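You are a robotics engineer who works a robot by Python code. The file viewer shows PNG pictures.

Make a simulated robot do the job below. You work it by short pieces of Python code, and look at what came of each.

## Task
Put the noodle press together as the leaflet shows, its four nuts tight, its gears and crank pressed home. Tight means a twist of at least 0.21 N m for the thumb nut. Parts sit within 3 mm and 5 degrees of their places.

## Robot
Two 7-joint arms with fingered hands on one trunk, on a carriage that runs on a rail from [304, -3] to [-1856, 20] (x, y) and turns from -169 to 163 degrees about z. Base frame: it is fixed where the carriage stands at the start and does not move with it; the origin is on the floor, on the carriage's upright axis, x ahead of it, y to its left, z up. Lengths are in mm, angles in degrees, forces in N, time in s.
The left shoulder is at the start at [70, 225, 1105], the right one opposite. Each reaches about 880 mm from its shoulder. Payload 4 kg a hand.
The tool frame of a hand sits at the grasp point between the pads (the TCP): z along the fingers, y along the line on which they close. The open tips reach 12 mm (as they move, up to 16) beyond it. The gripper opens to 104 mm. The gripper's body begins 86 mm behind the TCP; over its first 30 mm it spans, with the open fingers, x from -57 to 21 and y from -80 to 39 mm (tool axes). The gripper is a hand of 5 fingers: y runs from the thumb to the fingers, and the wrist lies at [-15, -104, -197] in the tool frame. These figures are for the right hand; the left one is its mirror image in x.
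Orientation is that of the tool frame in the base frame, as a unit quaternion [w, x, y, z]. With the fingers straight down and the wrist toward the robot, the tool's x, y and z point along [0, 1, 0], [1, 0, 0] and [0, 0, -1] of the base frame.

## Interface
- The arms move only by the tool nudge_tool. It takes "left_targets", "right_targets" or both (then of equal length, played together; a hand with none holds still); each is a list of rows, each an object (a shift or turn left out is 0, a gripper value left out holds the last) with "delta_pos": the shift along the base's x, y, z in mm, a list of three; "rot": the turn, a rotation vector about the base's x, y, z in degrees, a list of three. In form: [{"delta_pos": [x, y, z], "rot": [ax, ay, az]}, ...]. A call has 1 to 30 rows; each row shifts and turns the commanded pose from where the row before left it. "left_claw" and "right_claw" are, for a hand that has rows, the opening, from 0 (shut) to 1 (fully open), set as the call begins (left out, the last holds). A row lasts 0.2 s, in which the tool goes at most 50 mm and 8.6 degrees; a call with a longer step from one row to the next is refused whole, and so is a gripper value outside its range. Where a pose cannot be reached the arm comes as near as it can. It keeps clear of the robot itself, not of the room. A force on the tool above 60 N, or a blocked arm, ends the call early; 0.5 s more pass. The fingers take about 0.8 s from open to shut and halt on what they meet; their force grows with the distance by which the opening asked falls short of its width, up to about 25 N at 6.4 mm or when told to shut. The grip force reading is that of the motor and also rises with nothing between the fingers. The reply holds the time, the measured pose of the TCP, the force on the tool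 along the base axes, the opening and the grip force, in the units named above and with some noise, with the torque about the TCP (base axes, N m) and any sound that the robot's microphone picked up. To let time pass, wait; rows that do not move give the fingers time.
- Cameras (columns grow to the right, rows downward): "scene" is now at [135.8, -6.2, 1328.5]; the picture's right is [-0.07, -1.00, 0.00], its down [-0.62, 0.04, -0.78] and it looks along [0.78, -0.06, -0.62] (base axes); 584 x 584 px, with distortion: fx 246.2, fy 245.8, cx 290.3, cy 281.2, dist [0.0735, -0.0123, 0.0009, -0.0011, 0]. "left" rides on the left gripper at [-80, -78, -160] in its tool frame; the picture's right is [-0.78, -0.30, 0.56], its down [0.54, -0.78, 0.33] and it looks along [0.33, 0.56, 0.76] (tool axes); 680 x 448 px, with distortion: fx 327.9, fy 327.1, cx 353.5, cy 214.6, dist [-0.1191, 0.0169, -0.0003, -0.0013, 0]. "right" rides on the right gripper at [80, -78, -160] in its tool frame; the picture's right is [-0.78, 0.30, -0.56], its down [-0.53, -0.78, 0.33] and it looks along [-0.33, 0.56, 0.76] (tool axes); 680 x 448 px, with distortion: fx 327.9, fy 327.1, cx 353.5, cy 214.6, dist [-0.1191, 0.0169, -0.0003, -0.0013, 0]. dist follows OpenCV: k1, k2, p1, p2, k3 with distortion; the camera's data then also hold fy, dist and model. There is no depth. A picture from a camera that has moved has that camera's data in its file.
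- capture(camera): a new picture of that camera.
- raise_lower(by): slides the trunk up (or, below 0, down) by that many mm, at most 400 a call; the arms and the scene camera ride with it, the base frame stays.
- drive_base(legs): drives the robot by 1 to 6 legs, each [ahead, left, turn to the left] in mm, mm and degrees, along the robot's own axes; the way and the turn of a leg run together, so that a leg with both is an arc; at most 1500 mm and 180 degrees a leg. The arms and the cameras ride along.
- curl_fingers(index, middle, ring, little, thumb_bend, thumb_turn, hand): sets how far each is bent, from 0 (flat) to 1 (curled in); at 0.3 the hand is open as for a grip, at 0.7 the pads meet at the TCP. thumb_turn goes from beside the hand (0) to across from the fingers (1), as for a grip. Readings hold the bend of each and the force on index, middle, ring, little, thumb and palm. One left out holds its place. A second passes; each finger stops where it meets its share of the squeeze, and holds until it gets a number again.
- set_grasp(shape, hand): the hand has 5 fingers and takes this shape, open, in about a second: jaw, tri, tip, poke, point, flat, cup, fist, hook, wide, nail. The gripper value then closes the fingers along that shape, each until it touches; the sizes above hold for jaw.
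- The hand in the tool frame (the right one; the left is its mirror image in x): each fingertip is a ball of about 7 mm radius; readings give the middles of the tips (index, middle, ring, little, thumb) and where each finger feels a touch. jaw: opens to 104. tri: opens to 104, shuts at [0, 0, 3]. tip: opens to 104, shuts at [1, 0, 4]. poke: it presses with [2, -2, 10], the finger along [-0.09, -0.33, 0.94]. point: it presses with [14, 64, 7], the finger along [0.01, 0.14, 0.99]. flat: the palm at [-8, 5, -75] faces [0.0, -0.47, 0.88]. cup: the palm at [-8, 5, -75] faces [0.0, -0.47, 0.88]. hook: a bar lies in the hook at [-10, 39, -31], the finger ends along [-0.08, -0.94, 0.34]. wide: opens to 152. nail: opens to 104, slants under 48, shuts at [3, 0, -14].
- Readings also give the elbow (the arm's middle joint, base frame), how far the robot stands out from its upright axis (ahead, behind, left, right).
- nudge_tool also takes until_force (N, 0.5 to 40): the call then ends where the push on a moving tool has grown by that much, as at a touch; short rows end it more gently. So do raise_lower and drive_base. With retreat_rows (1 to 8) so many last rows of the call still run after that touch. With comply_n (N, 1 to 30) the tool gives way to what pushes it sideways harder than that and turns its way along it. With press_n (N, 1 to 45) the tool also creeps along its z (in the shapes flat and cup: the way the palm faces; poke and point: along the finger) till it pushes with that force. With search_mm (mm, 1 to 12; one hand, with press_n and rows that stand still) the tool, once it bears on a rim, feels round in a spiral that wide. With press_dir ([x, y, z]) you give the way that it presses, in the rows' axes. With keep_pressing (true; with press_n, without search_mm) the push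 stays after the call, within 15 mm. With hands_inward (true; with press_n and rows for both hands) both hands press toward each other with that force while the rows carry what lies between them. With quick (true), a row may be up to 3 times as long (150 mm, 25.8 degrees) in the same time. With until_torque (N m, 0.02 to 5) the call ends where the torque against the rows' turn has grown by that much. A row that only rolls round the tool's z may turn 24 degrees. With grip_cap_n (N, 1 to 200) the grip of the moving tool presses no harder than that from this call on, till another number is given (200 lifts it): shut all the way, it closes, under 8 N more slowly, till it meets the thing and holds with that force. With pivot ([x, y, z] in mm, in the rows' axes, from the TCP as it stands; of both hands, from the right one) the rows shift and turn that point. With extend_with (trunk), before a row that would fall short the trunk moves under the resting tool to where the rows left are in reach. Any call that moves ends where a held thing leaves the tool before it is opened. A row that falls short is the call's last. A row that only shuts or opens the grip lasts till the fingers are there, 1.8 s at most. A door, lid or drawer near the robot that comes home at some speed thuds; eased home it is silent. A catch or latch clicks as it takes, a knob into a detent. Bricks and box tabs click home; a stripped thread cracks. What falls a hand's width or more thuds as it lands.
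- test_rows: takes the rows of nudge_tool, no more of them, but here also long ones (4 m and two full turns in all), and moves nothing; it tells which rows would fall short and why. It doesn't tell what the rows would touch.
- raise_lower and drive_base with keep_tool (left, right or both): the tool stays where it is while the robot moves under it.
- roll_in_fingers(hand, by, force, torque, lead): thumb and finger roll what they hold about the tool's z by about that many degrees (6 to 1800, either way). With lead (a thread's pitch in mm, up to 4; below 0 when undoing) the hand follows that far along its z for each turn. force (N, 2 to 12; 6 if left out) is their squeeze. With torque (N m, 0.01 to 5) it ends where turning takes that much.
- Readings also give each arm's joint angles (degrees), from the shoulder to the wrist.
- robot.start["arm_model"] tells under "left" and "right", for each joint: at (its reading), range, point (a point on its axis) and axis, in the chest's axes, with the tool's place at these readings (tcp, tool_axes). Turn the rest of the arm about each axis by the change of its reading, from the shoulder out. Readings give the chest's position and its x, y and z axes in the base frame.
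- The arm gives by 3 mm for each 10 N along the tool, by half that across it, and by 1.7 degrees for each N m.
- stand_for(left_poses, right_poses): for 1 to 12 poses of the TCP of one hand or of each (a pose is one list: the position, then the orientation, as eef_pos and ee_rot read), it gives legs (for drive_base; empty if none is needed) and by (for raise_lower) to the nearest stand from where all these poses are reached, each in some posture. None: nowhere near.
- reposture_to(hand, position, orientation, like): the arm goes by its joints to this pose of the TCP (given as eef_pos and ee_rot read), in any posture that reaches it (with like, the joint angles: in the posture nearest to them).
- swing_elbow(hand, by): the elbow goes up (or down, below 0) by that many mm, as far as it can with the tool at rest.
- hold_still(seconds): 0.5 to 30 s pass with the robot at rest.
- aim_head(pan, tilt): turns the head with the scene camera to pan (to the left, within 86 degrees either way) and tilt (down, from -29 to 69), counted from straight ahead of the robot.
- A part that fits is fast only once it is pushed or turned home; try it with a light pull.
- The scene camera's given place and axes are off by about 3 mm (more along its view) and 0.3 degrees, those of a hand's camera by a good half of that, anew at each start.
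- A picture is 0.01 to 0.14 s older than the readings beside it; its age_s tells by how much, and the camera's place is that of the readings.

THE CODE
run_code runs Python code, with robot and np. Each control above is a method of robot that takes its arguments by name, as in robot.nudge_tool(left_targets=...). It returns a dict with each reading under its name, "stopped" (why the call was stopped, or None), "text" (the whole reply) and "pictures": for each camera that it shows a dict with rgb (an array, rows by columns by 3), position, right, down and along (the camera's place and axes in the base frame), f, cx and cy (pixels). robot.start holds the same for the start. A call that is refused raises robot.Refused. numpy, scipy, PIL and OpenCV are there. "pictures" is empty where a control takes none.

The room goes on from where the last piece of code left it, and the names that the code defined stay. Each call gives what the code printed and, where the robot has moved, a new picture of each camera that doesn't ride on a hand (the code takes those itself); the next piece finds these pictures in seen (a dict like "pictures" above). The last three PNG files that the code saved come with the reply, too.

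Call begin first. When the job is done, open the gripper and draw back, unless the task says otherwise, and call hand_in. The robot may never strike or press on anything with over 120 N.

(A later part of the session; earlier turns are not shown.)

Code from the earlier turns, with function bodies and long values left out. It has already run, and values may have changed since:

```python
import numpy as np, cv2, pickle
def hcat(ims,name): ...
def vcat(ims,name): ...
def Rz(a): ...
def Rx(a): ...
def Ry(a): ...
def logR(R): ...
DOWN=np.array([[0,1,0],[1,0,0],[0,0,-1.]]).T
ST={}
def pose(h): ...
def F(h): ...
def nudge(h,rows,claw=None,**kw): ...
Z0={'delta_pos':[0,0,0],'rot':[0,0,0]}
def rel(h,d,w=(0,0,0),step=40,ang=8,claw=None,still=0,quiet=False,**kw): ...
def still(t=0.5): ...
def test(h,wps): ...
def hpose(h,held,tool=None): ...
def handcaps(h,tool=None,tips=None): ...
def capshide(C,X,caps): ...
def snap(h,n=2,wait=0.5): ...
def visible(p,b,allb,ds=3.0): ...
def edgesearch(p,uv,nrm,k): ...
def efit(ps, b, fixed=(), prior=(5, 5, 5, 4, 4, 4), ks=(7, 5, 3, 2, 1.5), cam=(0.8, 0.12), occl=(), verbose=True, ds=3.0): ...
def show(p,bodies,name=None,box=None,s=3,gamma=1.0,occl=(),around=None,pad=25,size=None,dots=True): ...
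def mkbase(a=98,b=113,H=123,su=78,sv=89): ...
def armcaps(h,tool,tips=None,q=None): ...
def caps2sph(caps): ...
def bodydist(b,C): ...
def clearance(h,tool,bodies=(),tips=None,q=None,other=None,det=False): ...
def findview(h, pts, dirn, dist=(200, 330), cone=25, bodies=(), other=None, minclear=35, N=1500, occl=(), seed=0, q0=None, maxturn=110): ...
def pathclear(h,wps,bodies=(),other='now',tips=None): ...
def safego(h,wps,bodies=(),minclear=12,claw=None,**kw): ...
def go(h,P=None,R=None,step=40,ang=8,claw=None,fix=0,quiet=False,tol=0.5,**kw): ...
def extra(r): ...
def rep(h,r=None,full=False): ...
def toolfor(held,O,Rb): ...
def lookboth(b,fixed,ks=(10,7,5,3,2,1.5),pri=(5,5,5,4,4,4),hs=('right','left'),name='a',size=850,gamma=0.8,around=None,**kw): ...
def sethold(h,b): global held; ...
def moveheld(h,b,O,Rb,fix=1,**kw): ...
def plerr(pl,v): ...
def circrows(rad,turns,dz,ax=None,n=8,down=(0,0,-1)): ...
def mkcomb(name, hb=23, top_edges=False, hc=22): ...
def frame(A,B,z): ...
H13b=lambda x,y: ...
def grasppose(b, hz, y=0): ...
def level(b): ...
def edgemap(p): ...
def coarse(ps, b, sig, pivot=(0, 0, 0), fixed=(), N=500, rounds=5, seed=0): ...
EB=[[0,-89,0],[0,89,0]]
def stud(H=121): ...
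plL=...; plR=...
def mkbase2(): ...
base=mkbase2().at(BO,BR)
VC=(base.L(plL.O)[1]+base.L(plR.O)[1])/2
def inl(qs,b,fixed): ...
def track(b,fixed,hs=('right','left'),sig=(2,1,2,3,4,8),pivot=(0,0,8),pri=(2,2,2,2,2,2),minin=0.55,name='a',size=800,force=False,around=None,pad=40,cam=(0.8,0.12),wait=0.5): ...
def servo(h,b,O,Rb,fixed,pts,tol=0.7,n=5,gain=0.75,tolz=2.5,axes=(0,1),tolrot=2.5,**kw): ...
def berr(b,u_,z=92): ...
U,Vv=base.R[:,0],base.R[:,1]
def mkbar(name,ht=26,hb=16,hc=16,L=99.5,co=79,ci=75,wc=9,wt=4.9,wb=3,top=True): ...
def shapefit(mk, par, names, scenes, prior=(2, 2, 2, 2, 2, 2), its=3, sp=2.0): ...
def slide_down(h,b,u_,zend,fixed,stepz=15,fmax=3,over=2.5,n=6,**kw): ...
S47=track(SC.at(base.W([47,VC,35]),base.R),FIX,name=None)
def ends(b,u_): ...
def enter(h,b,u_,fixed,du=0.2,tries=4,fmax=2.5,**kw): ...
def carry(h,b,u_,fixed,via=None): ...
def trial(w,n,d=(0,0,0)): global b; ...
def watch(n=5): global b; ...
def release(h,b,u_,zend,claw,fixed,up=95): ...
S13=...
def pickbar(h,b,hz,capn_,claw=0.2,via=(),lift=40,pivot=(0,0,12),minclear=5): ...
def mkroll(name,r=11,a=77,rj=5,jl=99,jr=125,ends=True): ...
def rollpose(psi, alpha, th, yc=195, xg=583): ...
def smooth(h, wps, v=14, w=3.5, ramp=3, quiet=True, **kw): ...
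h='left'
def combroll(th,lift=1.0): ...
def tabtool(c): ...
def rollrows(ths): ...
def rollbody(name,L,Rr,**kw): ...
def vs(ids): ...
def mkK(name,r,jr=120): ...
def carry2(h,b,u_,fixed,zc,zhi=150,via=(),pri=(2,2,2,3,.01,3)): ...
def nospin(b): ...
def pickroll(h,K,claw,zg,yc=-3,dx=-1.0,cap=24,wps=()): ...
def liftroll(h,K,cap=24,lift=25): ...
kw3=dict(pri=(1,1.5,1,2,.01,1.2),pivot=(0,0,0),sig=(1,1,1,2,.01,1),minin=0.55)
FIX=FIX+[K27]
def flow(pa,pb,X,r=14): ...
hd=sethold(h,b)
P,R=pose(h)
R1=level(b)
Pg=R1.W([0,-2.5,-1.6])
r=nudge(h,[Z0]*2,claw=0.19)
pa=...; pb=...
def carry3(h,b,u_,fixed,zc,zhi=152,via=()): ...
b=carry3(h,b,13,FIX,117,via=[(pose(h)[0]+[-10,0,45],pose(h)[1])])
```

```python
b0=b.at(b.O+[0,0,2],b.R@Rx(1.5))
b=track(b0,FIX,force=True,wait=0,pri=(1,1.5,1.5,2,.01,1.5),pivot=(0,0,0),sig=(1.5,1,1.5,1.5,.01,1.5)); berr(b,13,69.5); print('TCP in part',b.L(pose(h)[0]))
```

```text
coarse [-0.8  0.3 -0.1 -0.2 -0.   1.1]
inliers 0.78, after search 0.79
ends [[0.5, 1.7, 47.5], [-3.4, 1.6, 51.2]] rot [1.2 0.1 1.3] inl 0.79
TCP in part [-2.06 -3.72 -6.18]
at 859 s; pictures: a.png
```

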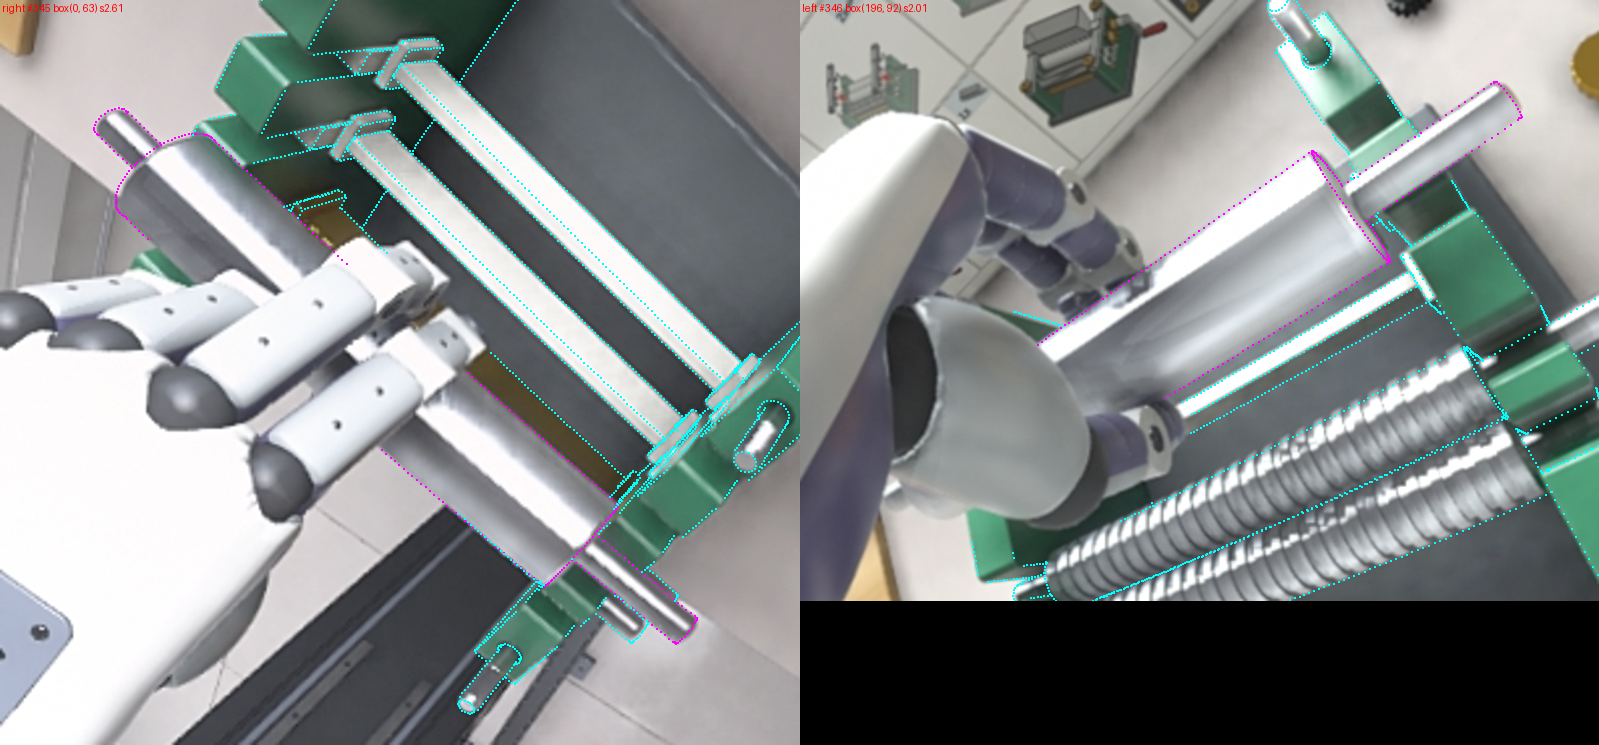

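```python
kw4=dict(pri=(1,1.5,1,1,.01,1),pivot=(0,0,0),sig=(1.5,1,1.5,1.5,.01,1.5),minin=0.68)
b=servo(h,nospin(b),base.W([13,VC+0.3,111]),base.R,FIX,EB,tol=0.8,n=3,**kw4)
print(b.ok); berr(b,13,69.5)
if np.abs(ends(b,13)[:,:2]-[0,.3]).max()<1.1 and b.score>0.6:
    hd=sethold(h,b); r=rel(h,[0,0,-12],step=2.5,until_force=3)
    b=track(b.at(*hpose(h,hd)),FIX,**kw4); berr(b,13,69.5); print('TCP in part',b.L(pose(h)[0])); rep(h)
```

```text
cmd [ 1.  -1.5 -7. ] [-1.1  0.2 -1.1] err [[1.6, 0.3, 1.1], [0.0, 0.3, -2.2]] rot [-1.  -0.1  0.5] inl 0.76 F [ 0.1 -0.1 -4.6]
cmd [-0.6  0.   0.4] [ 0.8 -0.1 -0.4] err [[-1.0, -0.3, 2.0], [-0.2, -0.4, -0.4]] rot [-0.8 -0.  -0.3] inl 0.81 F [-0.1 -0.3 -3.3]
cmd [ 0.5  0.2 -0.6] [ 0.6 -0.1  0.2] err [[-0.8, -0.0, 0.9], [-0.1, -0.0, -0.1]] rot [-0.3  0.2 -0.2] inl 0.84 F [ 0.6  0.1 -3.9]
False
ends [[-0.8, 0.3, 42.4], [-0.1, 0.3, 41.4]] rot [-0.3  0.2 -0.2] inl 0.84
l P[753.6, -35.3, 851.9] F[0.5, -1.6, -4.0] T[0.04, 0.01, -0.01] gap 22.4 ff[4.7, 5.6, 0.0, 0.0, 9.3]
coarse [ 0.9 -1.8  2.2  2.8 -0.  -0.2]
inliers 0.67, after search 0.67
ends [[-0.9, 0.9, 28.7], [-0.6, 0.9, 32.1]] rot [ 1.1  0.1 -0.1] inl 0.67
TCP in part [-0.94 -3.18 -6.68]
l P[753.5, -35.2, 851.8] F[0.0, -1.6, -3.2] T[0.05, 0.0, -0.01] gap 22.4 ff[4.7, 5.6, 0.0, 0.0, 9.3]
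at 865 s; pictures: scene, a.png
```

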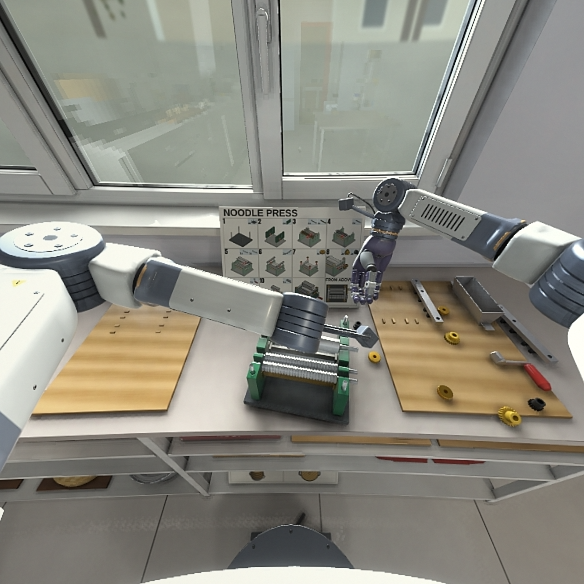

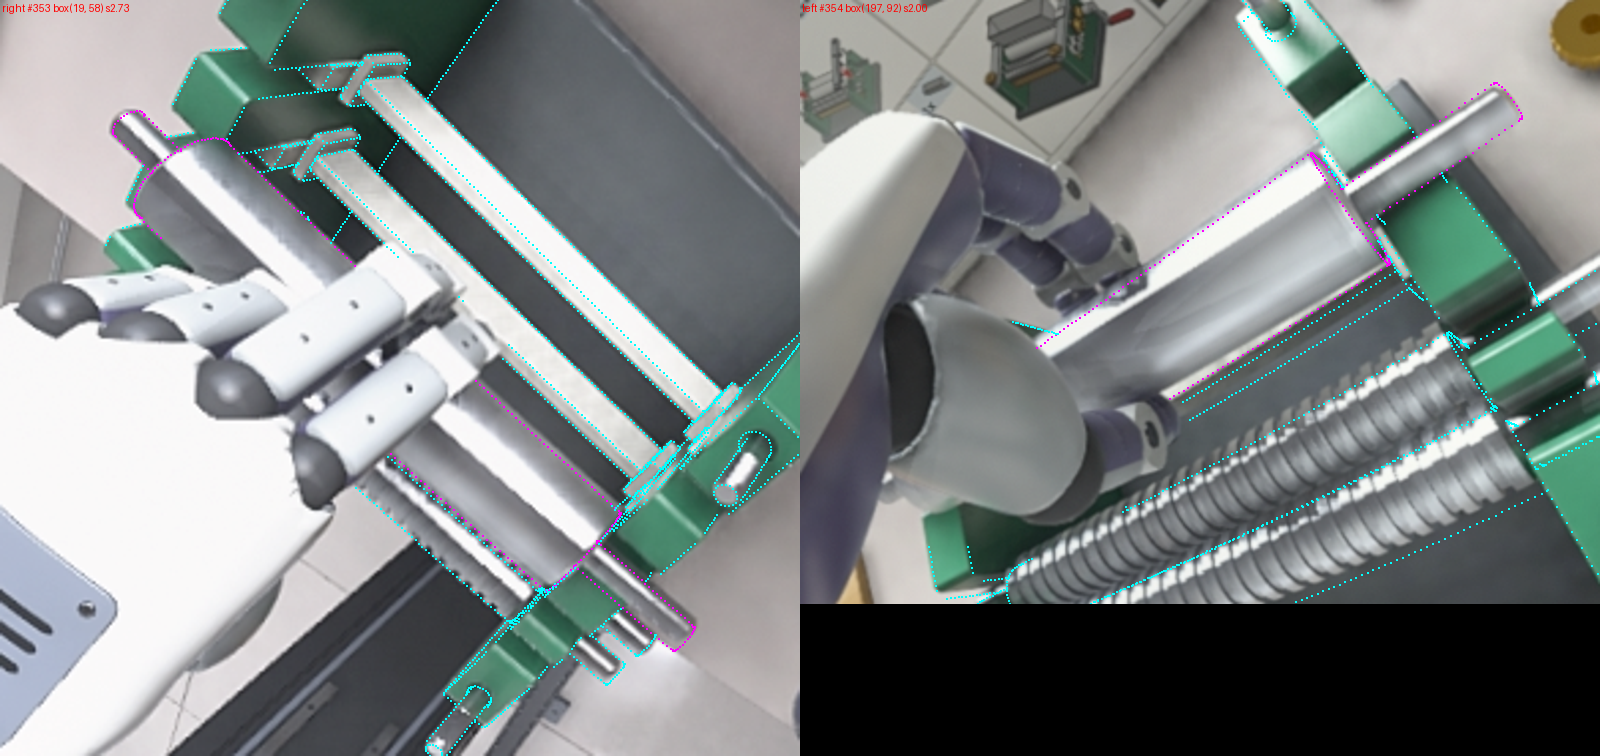

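```python
hd=sethold(h,b); r=rel(h,Vv*-0.4+[0,0,-12],step=2,until_force=3)
b=track(b.at(*hpose(h,hd)),FIX,**kw4); berr(b,13,69.5); print('TCP in part',b.L(pose(h)[0])); rep(h)
```

```text
l P[752.2, -38.1, 839.8] F[-0.6, 0.3, -3.8] T[-0.04, 0.04, -0.02] gap 22.1 ff[3.9, 5.5, 0.1, 0.1, 9.4]
ends [[0.7, -1.5, 16.9], [-0.5, -1.5, 19.3]] rot [0.8 0.1 0.4] inl 0.85
TCP in part [-2.25 -3.76 -6.35]
l P[752.5, -38.1, 839.8] F[0.0, -0.1, -3.6] T[-0.02, -0.01, -0.01] gap 21.5 ff[3.1, 5.0, 0.0, 0.0, 7.9]
at 867 s; pictures: scene, a.png
```

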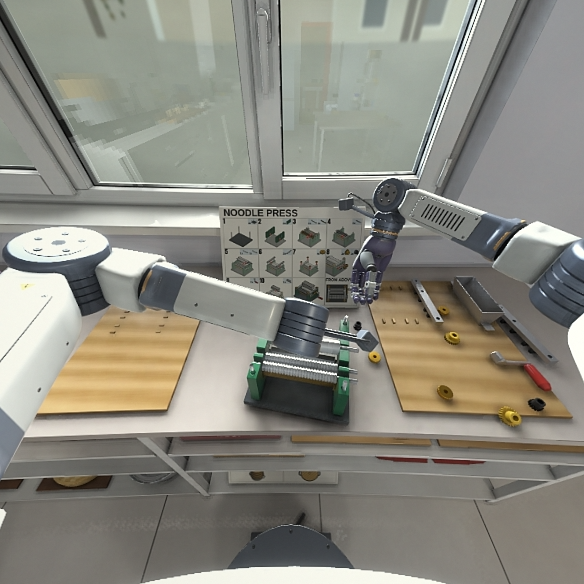

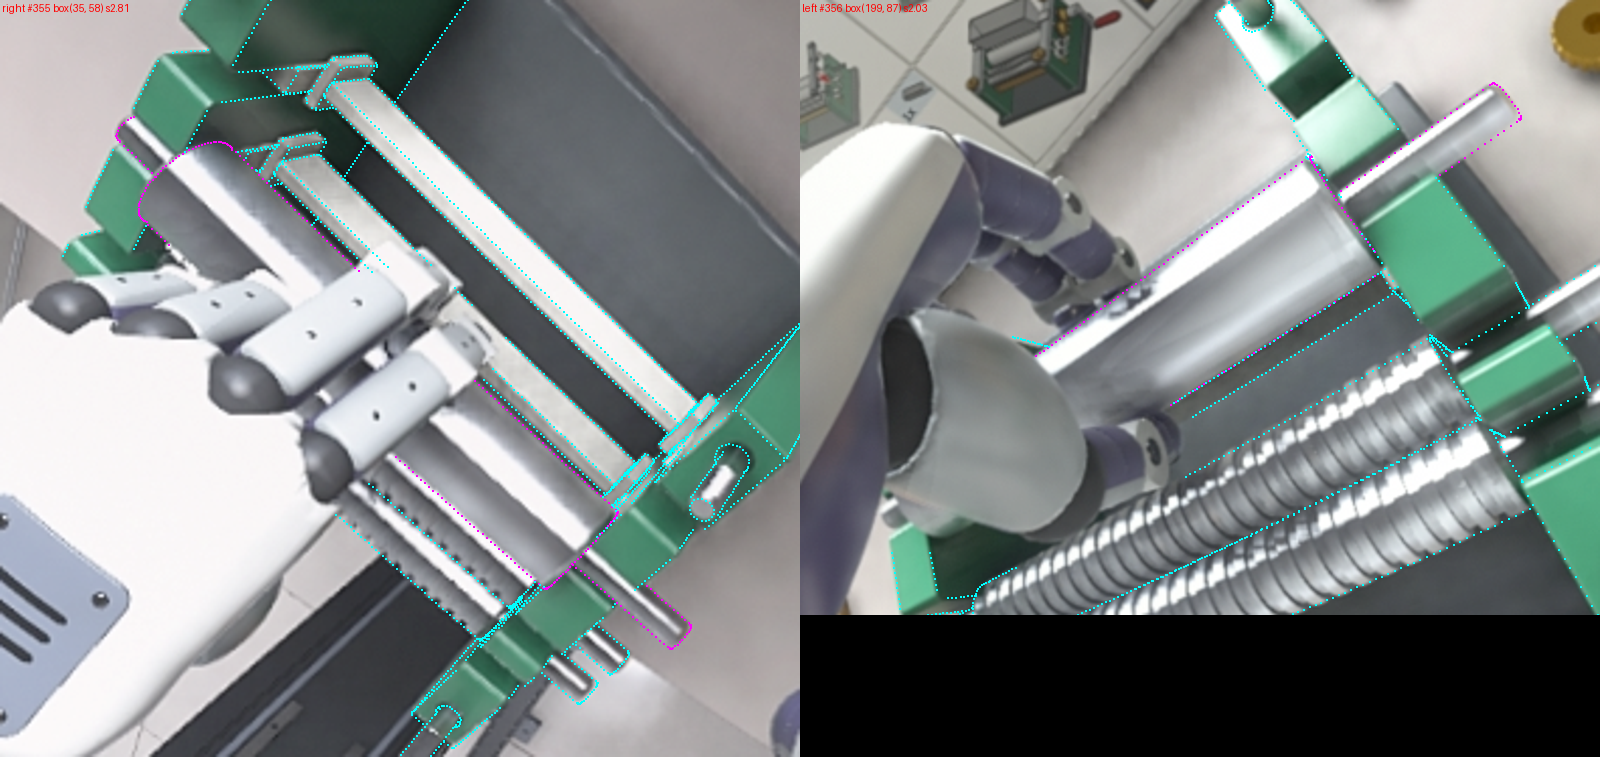

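```python
def tiltlower(h,b,u_,tilt,z0,claw,dz=16):
    b=nospin(b); hd=sethold(h,b); P,R=toolfor(hd,base.W([u_,VC,z0]),base.R@Ry(tilt))
    t=test(h,[(P,R)]); assert 'every row' in t,t
    r=go(h,P,R,step=1,ang=2.5,until_force=4)
    if not r['stopped']: r=rel(h,[0,0,-dz],step=2,until_force=3)
    b=track(b.at(*hpose(h,hd)),FIX,name='b',**kw4); berr(b,u_,69.5); print('TCP in part',b.L(pose(h)[0])); return b
def letgo(h,b,u_,claw):
    r=rel(h,[0,0,1.5],step=1.5,quiet=True)
    for c in claw: r=nudge(h,[Z0]*2,claw=c); rep(h,r)
    P,R=pose(h); r=rel(h,-R[:,2]*30,step=4,quiet=True,until_force=4); rep(h,r)
    if not r['stopped']:
        go(h,P+[0,0,90],base.R@DOWN,step=15,ang=5,quiet=True)
        b=track(b.at(base.W([u_,VC,69.5]),base.R),FIX,pri=(1,1,2,1,.01,.5),pivot=(0,0,0),sig=(1,1,2,1,.01,1)); berr(b,u_,69.5)
    return b
b=tiltlower(h,b,13,20,85,None)
if base.L(b.O)[2]<86: b=letgo(h,b,13,(0.25,0.33))
```

```text
l P[750.5, -34.7, 838.3] F[0.1, -1.1, -4.5] T[0.02, 0.01, -0.02] gap 22.3 ff[2.8, 4.1, 0.0, 0.0, 4.5]
l P[751.0, -35.8, 828.5] F[-0.8, -1.1, -4.2] T[0.03, 0.02, 0.02] gap 22.3 ff[5.2, 5.7, 0.0, 0.0, 10.5]
   STOP=stopped in row 7 (left hand) by asked force :: 
ends [[0.8, 0.9, 2.3], [-0.1, 0.8, 7.9]] rot [ 1.8 20.   0.6] inl 0.72
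TCP in part [-2.4  -4.24 -5.71]
l P[752.7, -34.7, 829.9] F[0.2, 0.3, -1.3] T[0.0, 0.02, -0.02] gap 25.0 ff[0.6, 0.5, 0.1, 0.1, 1.3]
l P[755.1, -35.0, 830.0] F[6.0, -0.7, 0.9] T[0.02, 0.05, 0.01] gap 35.8 ff[0.0, 0.1, 0.0, 0.0, 6.1]
l P[760.3, -38.9, 857.5] F[-0.2, 0.2, 0.1] T[0.01, 0.03, -0.04] gap 35.2 ff[0.0, 0.1, 0.0, 0.0, 0.0]
ends [[0.5, 0.6, 2.5], [0.7, 0.5, 6.8]] rot [ 1.4  0.  -0.1] inl 0.70
at 880 s; pictures: scene, b.png, a.png
```

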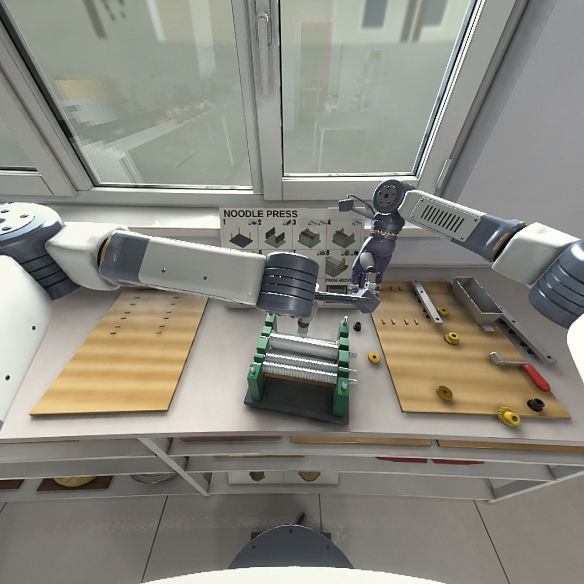

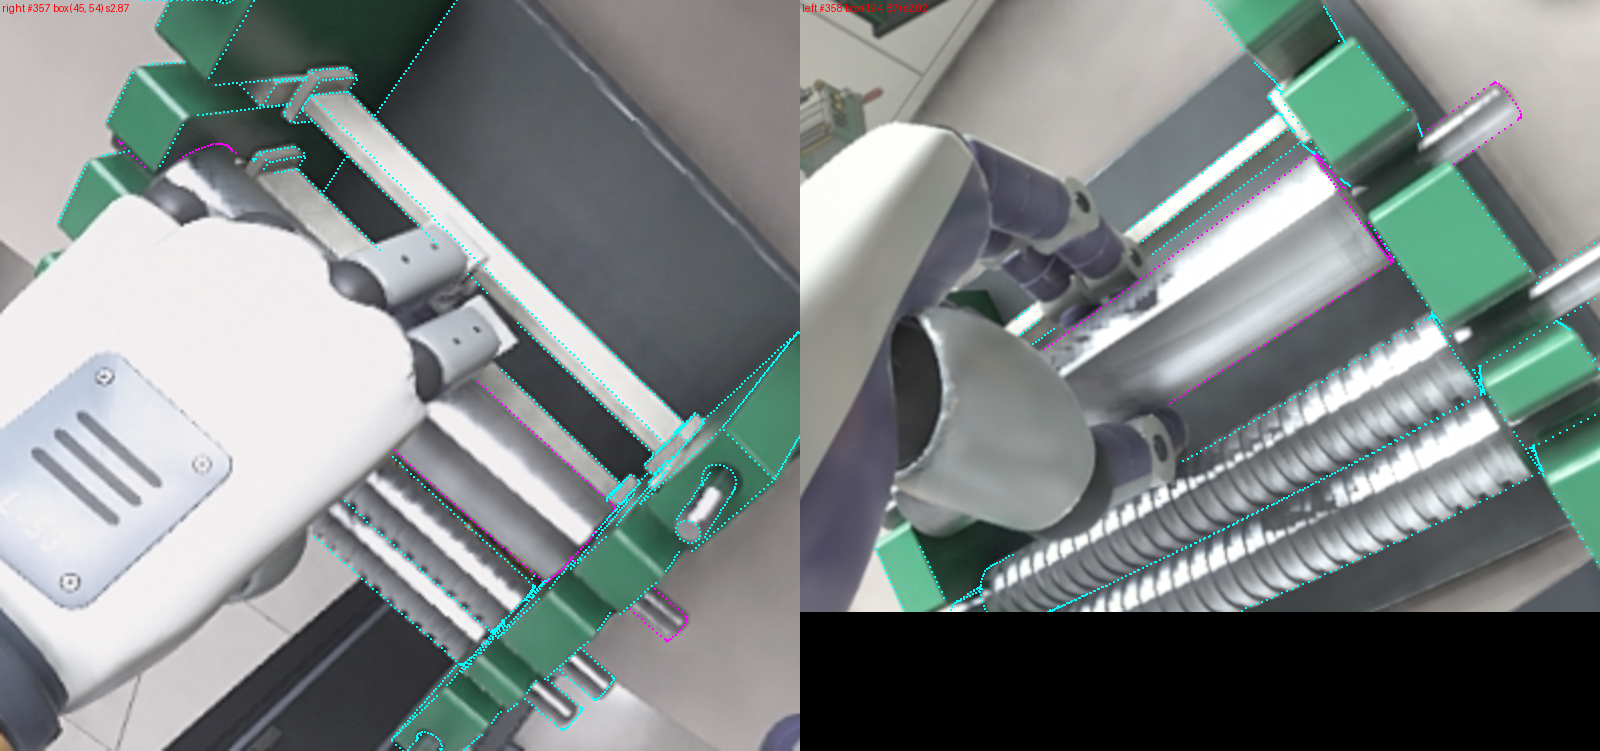

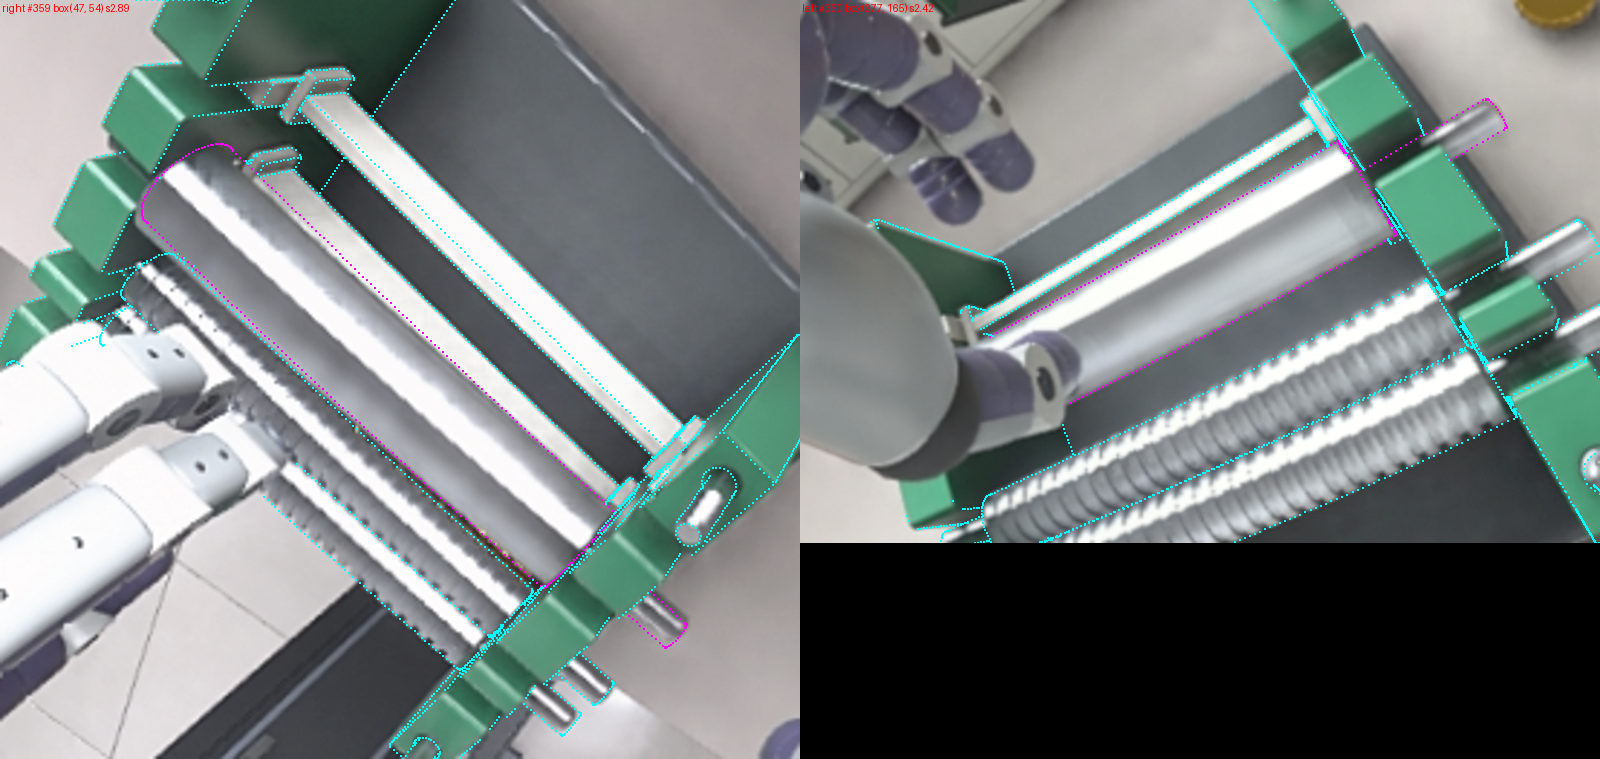

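```python
R13=nospin(b)
oth=armcaps('right',pose('right'),q=ST['right_joint angles'])
pts=base.W([[-55,101,60],[55,101,60],[-55,101,95],[55,101,95],[0,101,35]])
VLs=findview('left',pts,Vv*1+np.array([0,0,.55])-0.15*U,dist=(170,260),cone=22,bodies=FIX+[R13],other=oth,minclear=25,N=3000)
if VLs:
    P,R=pose(h); safego(h,[(P+[0,60,50],R),(VLs[0]+[0,0,50],VLs[1]),VLs],FIX+[R13])
    pl=snap(h); pr=snap('right',2,0)
    b,qs=efit([pl,pr],R13,FIX,prior=(1,1,3,2,.01,.5)); berr(b,13,69.5)
    hcat([show(qs[0],[b]+FIX,size=900,around=pts,dots=d_) for d_ in (True,False)],'a')
```

```text
view [819. 106. 796.] rot [-48.  -3. -21.] cam [735. 195. 944.] q [ 37.  56. -59. 104.  97. -23.  10.] {'room': 38.0, 'base': 34.8, 'plate': 28.0, 'scraper': 33.9, 'roller': 55.0}
path {'base': 17.6, 'plate': 22.5, 'roller': 29.7, 'scraper': 33.9, 'cutter2': 51.3, 'comb': 56.6, 'room': 38.0} ikerr 0.1 q [ 49.  59. -75. 104. 108. -15.   5.]
efit d [-0.29 -0.8   1.14  1.77 -0.    0.39] sd [0.13 0.24 0.17 0.13 0.01 0.11] inl 303/352 fixed 1012/1533 cam [[0.9, -1.3, 1.1, 0.1, 0.0, 0.1], [0.2, -0.6, 0.7, 0.0, 0.1, -0.0]]
ends [[0.8, -0.1, 0.9], [-0.2, -0.4, 10.7]] rot [ 3.2 -0.   0.3] inl 0.70
at 884 s; pictures: scene, a.png
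```

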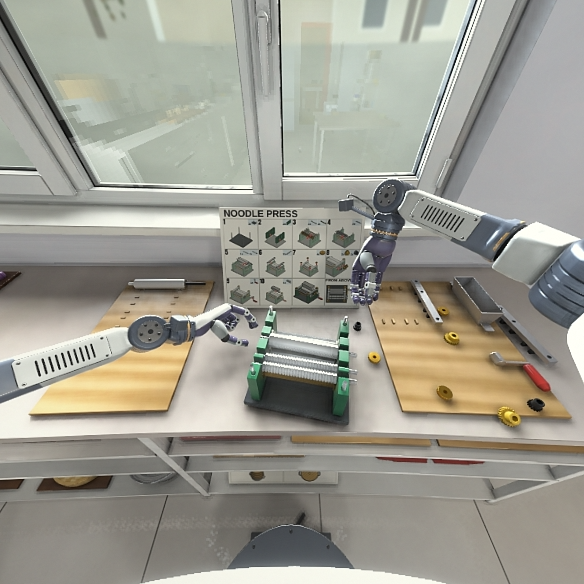

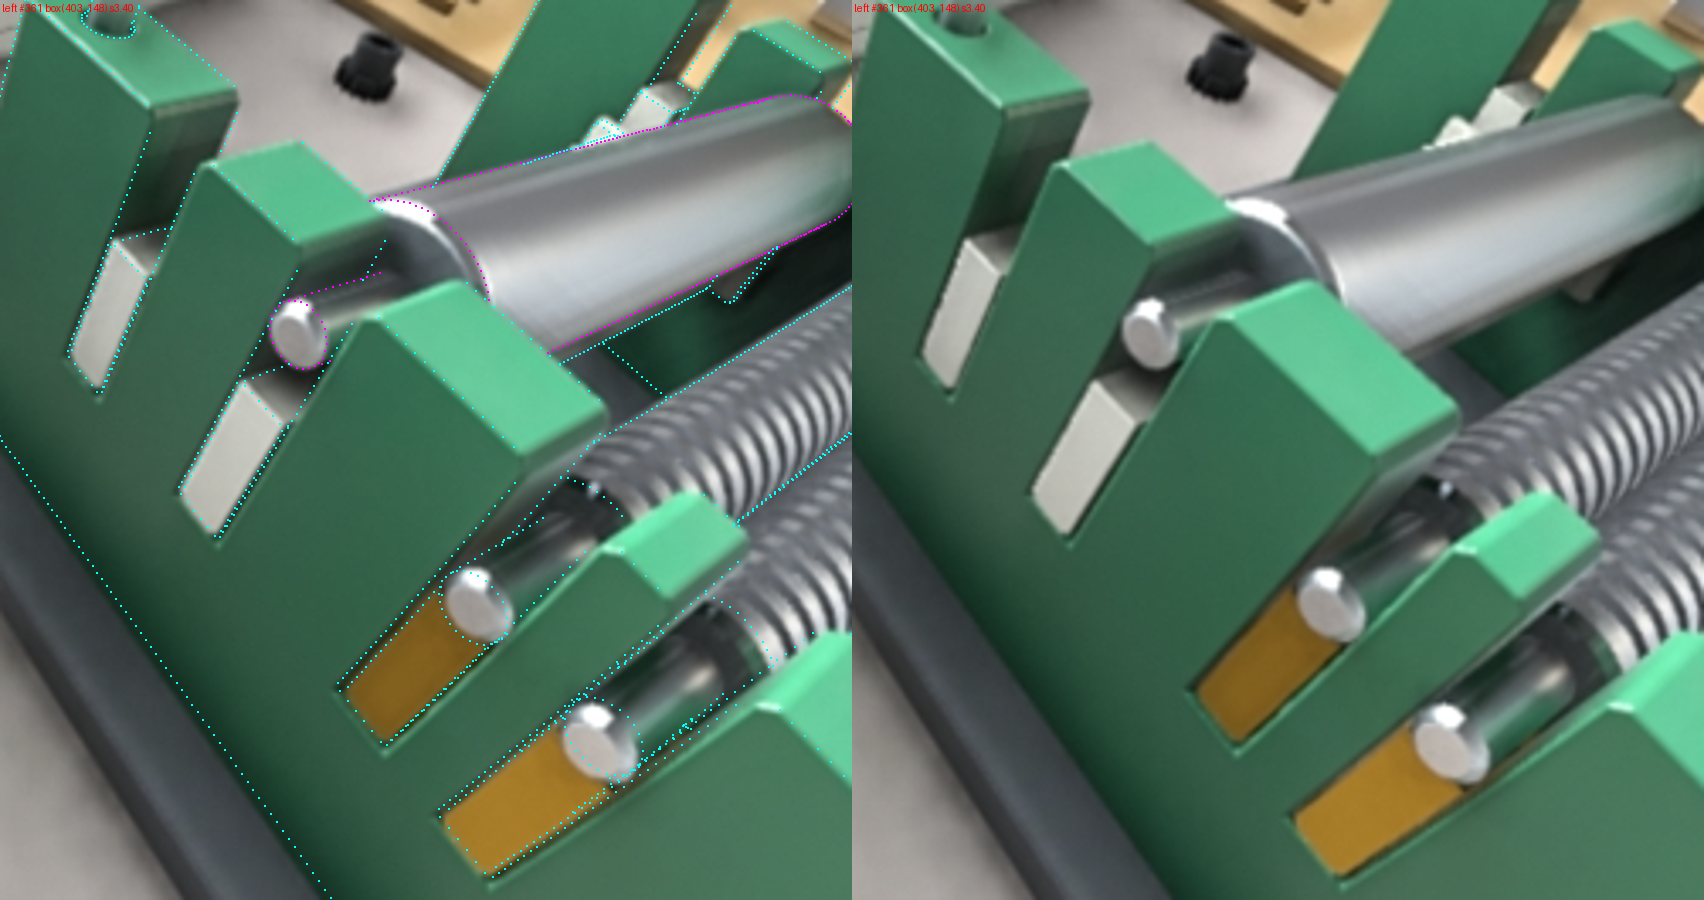

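```python
R13=b; P,R=pose(h); Rd=base.R@DOWN
safego(h,[(P+[0,0,110],R),(base.W([13,48,135]),Rd)],FIX+[R13],claw=0.02,minclear=8)
r=go(h,base.W([13,48,110]),Rd,step=5,until_force=3,quiet=True)
r=rel(h,[0,0,-16],step=1.5,until_force=9)
b=track(R13,FIX,pri=(1,1,3,2,.01,.5),pivot=(0,-89,0),sig=(.5,.5,1,2,.01,.5),force=True); berr(b,13,69.5); print(base.L(pose(h)[0]))
```

```text
path {'base': 17.7, 'plate': 26.1, 'scraper': 33.4, 'comb': 59.8, 'cutter2': 44.3, 'roller': 31.9, 'cutter': 52.2} ikerr 0.0 q [ 87.  29. -90. 125.  50. -87.  86.]
l P[767.2, 14.3, 861.4] F[0.8, -0.6, 1.4] T[0.0, -0.03, -0.01] gap 0.9 ff[0.0, 0.9, 0.0, 0.0, 0.4]
   STOP=stopped in row 9 (left hand) by asked force :: 
coarse [ 0.   0.2 -1.   1.3 -0.   0.6]
inliers 0.90, after search 0.90
ends [[0.7, 1.2, 0.8], [-0.7, 0.9, 10.6]] rot [ 3.2 -0.   0.5] inl 0.90
[ 15.51  49.31 102.8 ]
at 892 s; pictures: scene, a.png
```

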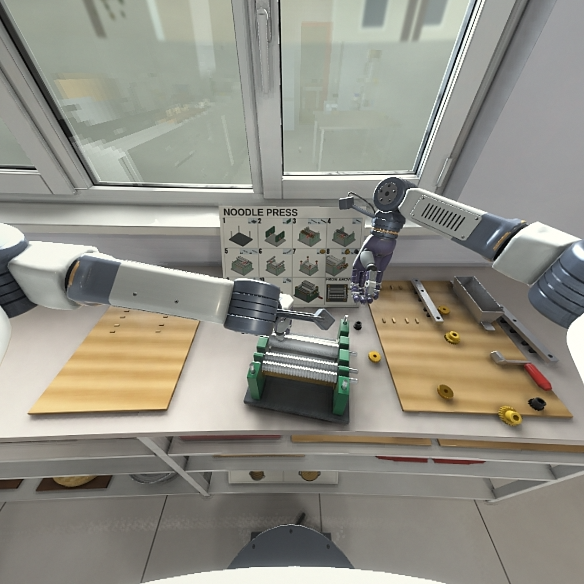

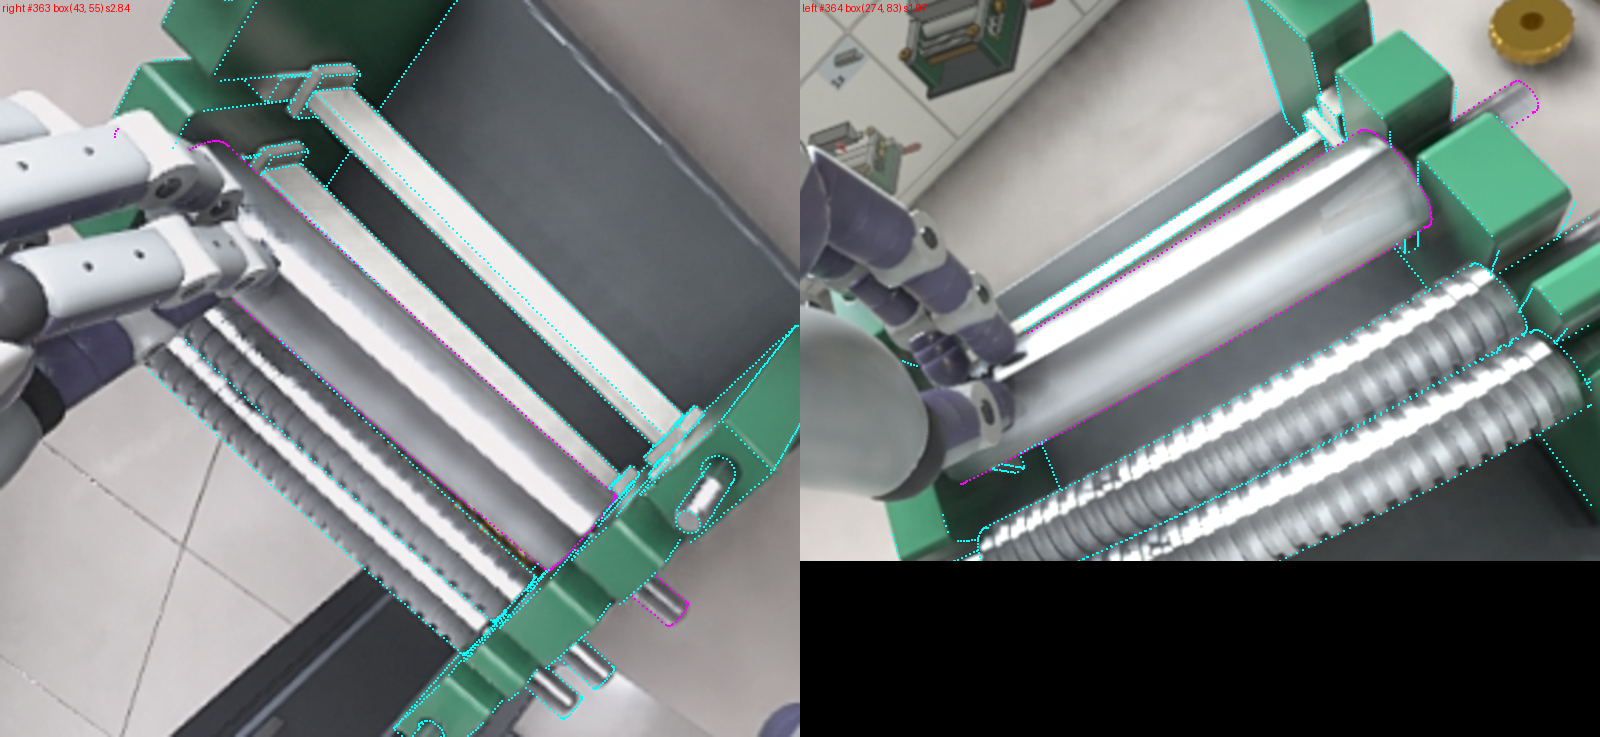

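```python
R13=b
r=rel(h,[0,0,6],step=3,quiet=True); r=rel(h,Vv*-60+[0,0,25],step=15,quiet=True)
pr=snap('right',4)
_,(q,)=efit([pr],None,FIX,verbose=False)
ar=base.W([[0,60,45],[30,60,45],[30,95,95],[0,95,95]]); ar2=base.W([[0,-60,45],[30,-60,45],[30,-95,95],[0,-95,95]])
vcat([hcat([show(q,[R13]+FIX,around=a_,size=700,pad=8,dots=d_,gamma=0.7) for d_ in (True,False)],None) for a_ in (ar,ar2)],'a')
print(S13.boxes,base.L(S13.O),base.L(S47.O),base.L(plL.O),base.L(plR.O))
```

```text
[(array([ -4.91, -98.71,   0.  ]), array([  4.91, -79.11,  29.5 ])), (array([ -8.79, -79.11,   0.  ]), array([  8.79, -74.81,  17.92])), (array([-4.91, 79.11,  0.  ]), array([ 4.91, 98.71, 29.5 ])), (array([-8.79, 74.81,  0.  ]), array([ 8.79, 79.11, 17.92])), (array([ -2.84, -74.81,   0.  ]), array([ 2.84, 74.81, 18.29]))] [12.69  0.68 35.1 ] [47.28  0.67 35.13] [-0.37 89.99 92.04] [ -0.55 -89.49  92.21]
at 894 s; pictures: scene, a.png
```

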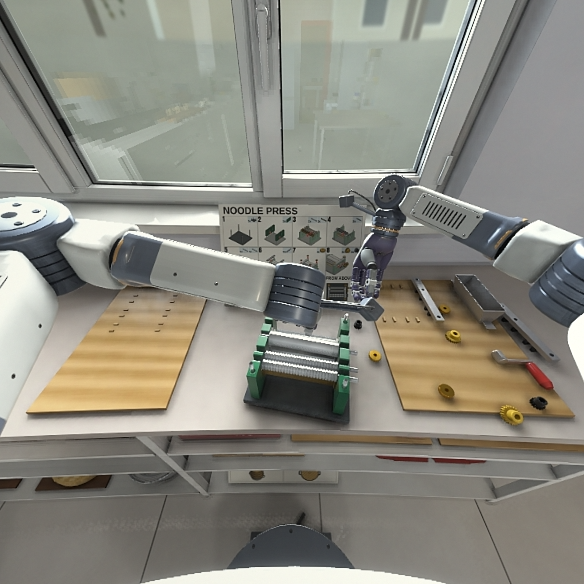

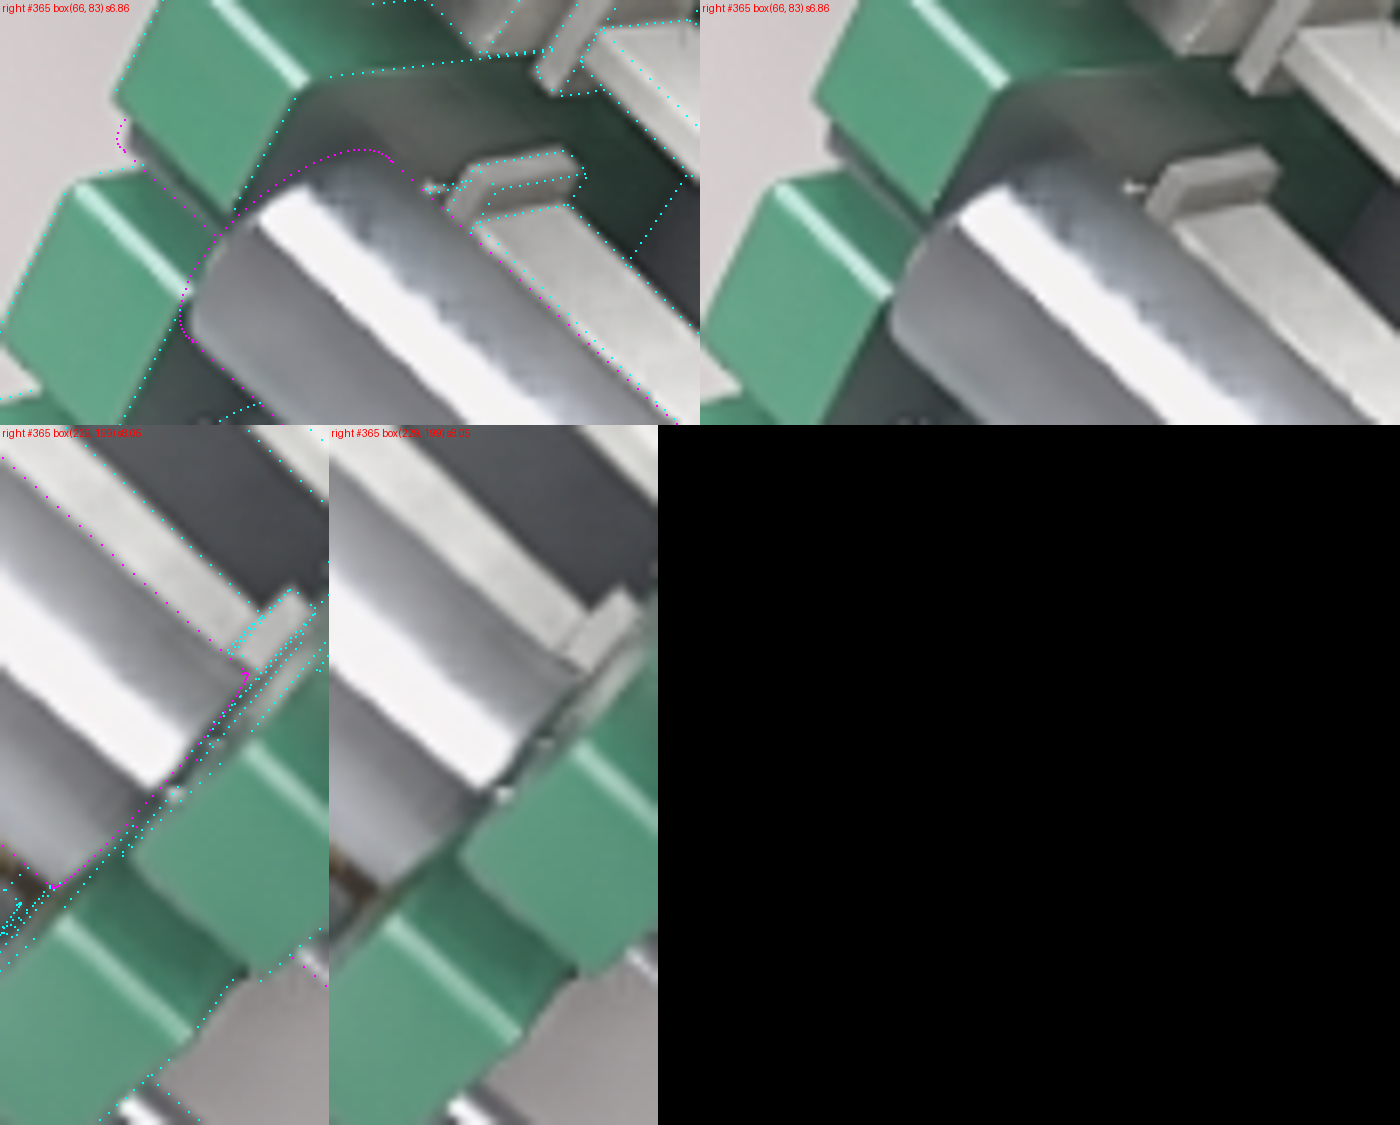

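```python
go(h,base.W([13,-30,108]),Rd,step=8,until_force=3,quiet=True)
r=rel(h,[0,0,-14],step=1.5,until_force=3)
r=nudge(h,[Z0]*3+[{'delta_pos':(-Vv*0.6).tolist(),'rot':[0,0,0]}]*6+[Z0]*2,press_n=6); rep(h,r)
r=rel(h,[0,0,20],step=4,quiet=True)
b=track(R13,FIX,pri=(1,1,3,2,.01,.5),pivot=(0,-89,0),sig=(.5,.5,1,3,.01,.5),force=True); berr(b,13,69.5); print(base.L(pose(h)[0]))
```

```text
l P[751.6, -62.4, 860.5] F[0.2, -0.2, 2.0] T[0.01, -0.02, -0.02] gap 0.1 ff[0.0, 2.0, 0.0, 0.0, 0.0]
   STOP=stopped in row 10 (left hand) by asked force :: 
l P[752.0, -66.2, 859.4] F[2.4, 0.0, 6.2] T[0.08, -0.12, 0.0] gap 0.1 ff[0.0, 7.5, 0.0, 0.0, 0.0]
coarse [-0.5 -0.4 -0.2  0.5 -0.  -0.2]
inliers 0.86, after search 0.84
ends [[0.7, 0.7, 1.0], [-0.8, 0.5, 10.1]] rot [ 2.9 -0.   0.5] inl 0.86
[ 14.  -32.1 117.6]
at 903 s; pictures: scene, a.png
```

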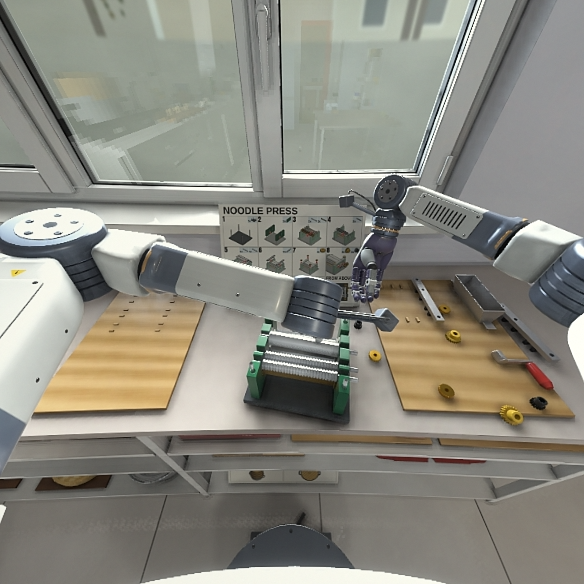

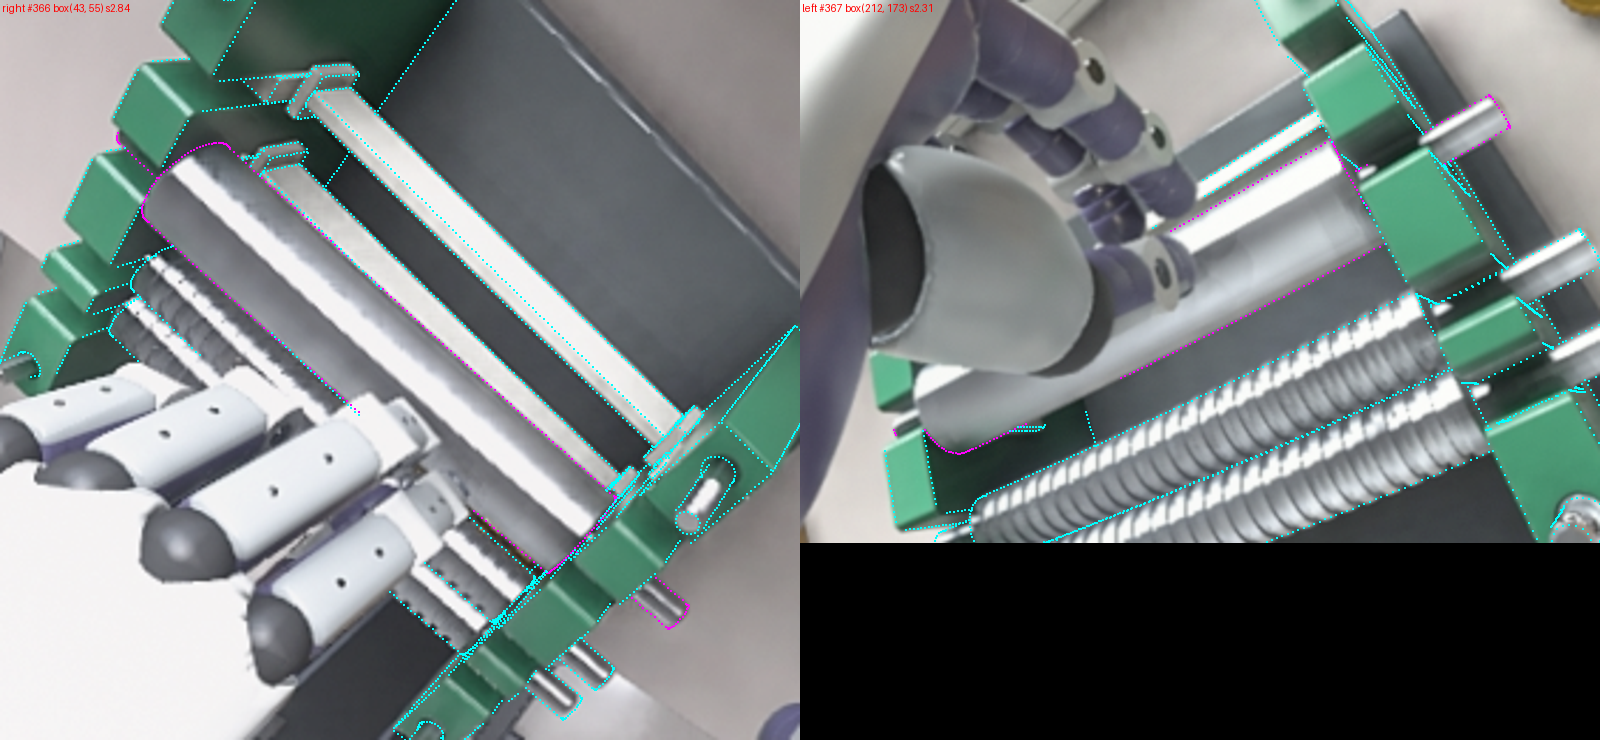

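```python
go(h,base.W([14,-5,108]),Rd,step=8,until_force=3,quiet=True)
r=rel(h,[0,0,-14],step=1.5,until_force=3)
r=nudge(h,[Z0]*3,press_n=6); rep(h,r)
for i in range(3):
    r=nudge(h,[{'delta_pos':(-Vv*1.0).tolist(),'rot':[0,0,0]}]*5+[Z0]*2,press_n=6); rep(h,r); print(base.L(pose(h)[0]))
    if F(h)@Vv>5 or base.L(pose(h)[0])[2]<97: break
r=rel(h,[0,0,20],step=4,quiet=True)
b=track(R13,FIX,pri=(1,1,3,2,.01,.5),pivot=(0,-89,0),sig=(.5,.5,1,3,.01,.5),force=True); berr(b,13,69.5); print(base.L(pose(h)[0]))
```

```text
l P[757.4, -39.3, 860.0] F[-0.7, 0.6, -0.9] T[0.0, 0.03, -0.02] gap 0.6 ff[0.1, 0.1, 0.1, 0.0, 0.0]
   STOP=stopped in row 7 (left hand) by asked force :: 
l P[757.5, -39.2, 859.9] F[2.7, 0.6, 6.4] T[0.06, -0.04, -0.04] gap 3.1 ff[0.0, 6.3, 0.0, 0.0, 0.3]
l P[755.7, -44.9, 857.5] F[1.8, 0.0, 4.9] T[0.03, 0.02, -0.02] gap 3.3 ff[0.1, 4.0, 0.0, 0.0, 3.3]
[ 15.28 -10.99  98.9 ]
l P[754.8, -49.4, 860.2] F[0.8, 0.9, 5.4] T[0.03, 0.0, -0.03] gap 0.0 ff[0.0, 4.1, 0.0, 0.0, 1.7]
[ 15.23 -15.58 101.6 ]
l P[754.6, -54.3, 858.8] F[1.4, 0.2, 5.0] T[0.09, -0.05, 0.02] gap 2.5 ff[0.1, 5.8, 0.0, 0.0, 0.0]
[ 15.95 -20.43 100.2 ]
coarse [-0.7 -0.3 -0.5  0.7  0.   0.2]
inliers 0.82, after search 0.81
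ends [[0.5, 0.7, 1.0], [-0.9, 0.5, 10.2]] rot [ 3.  -0.   0.5] inl 0.82
[ 15.71 -21.8  116.8 ]
at 915 s; pictures: scene, a.png
```

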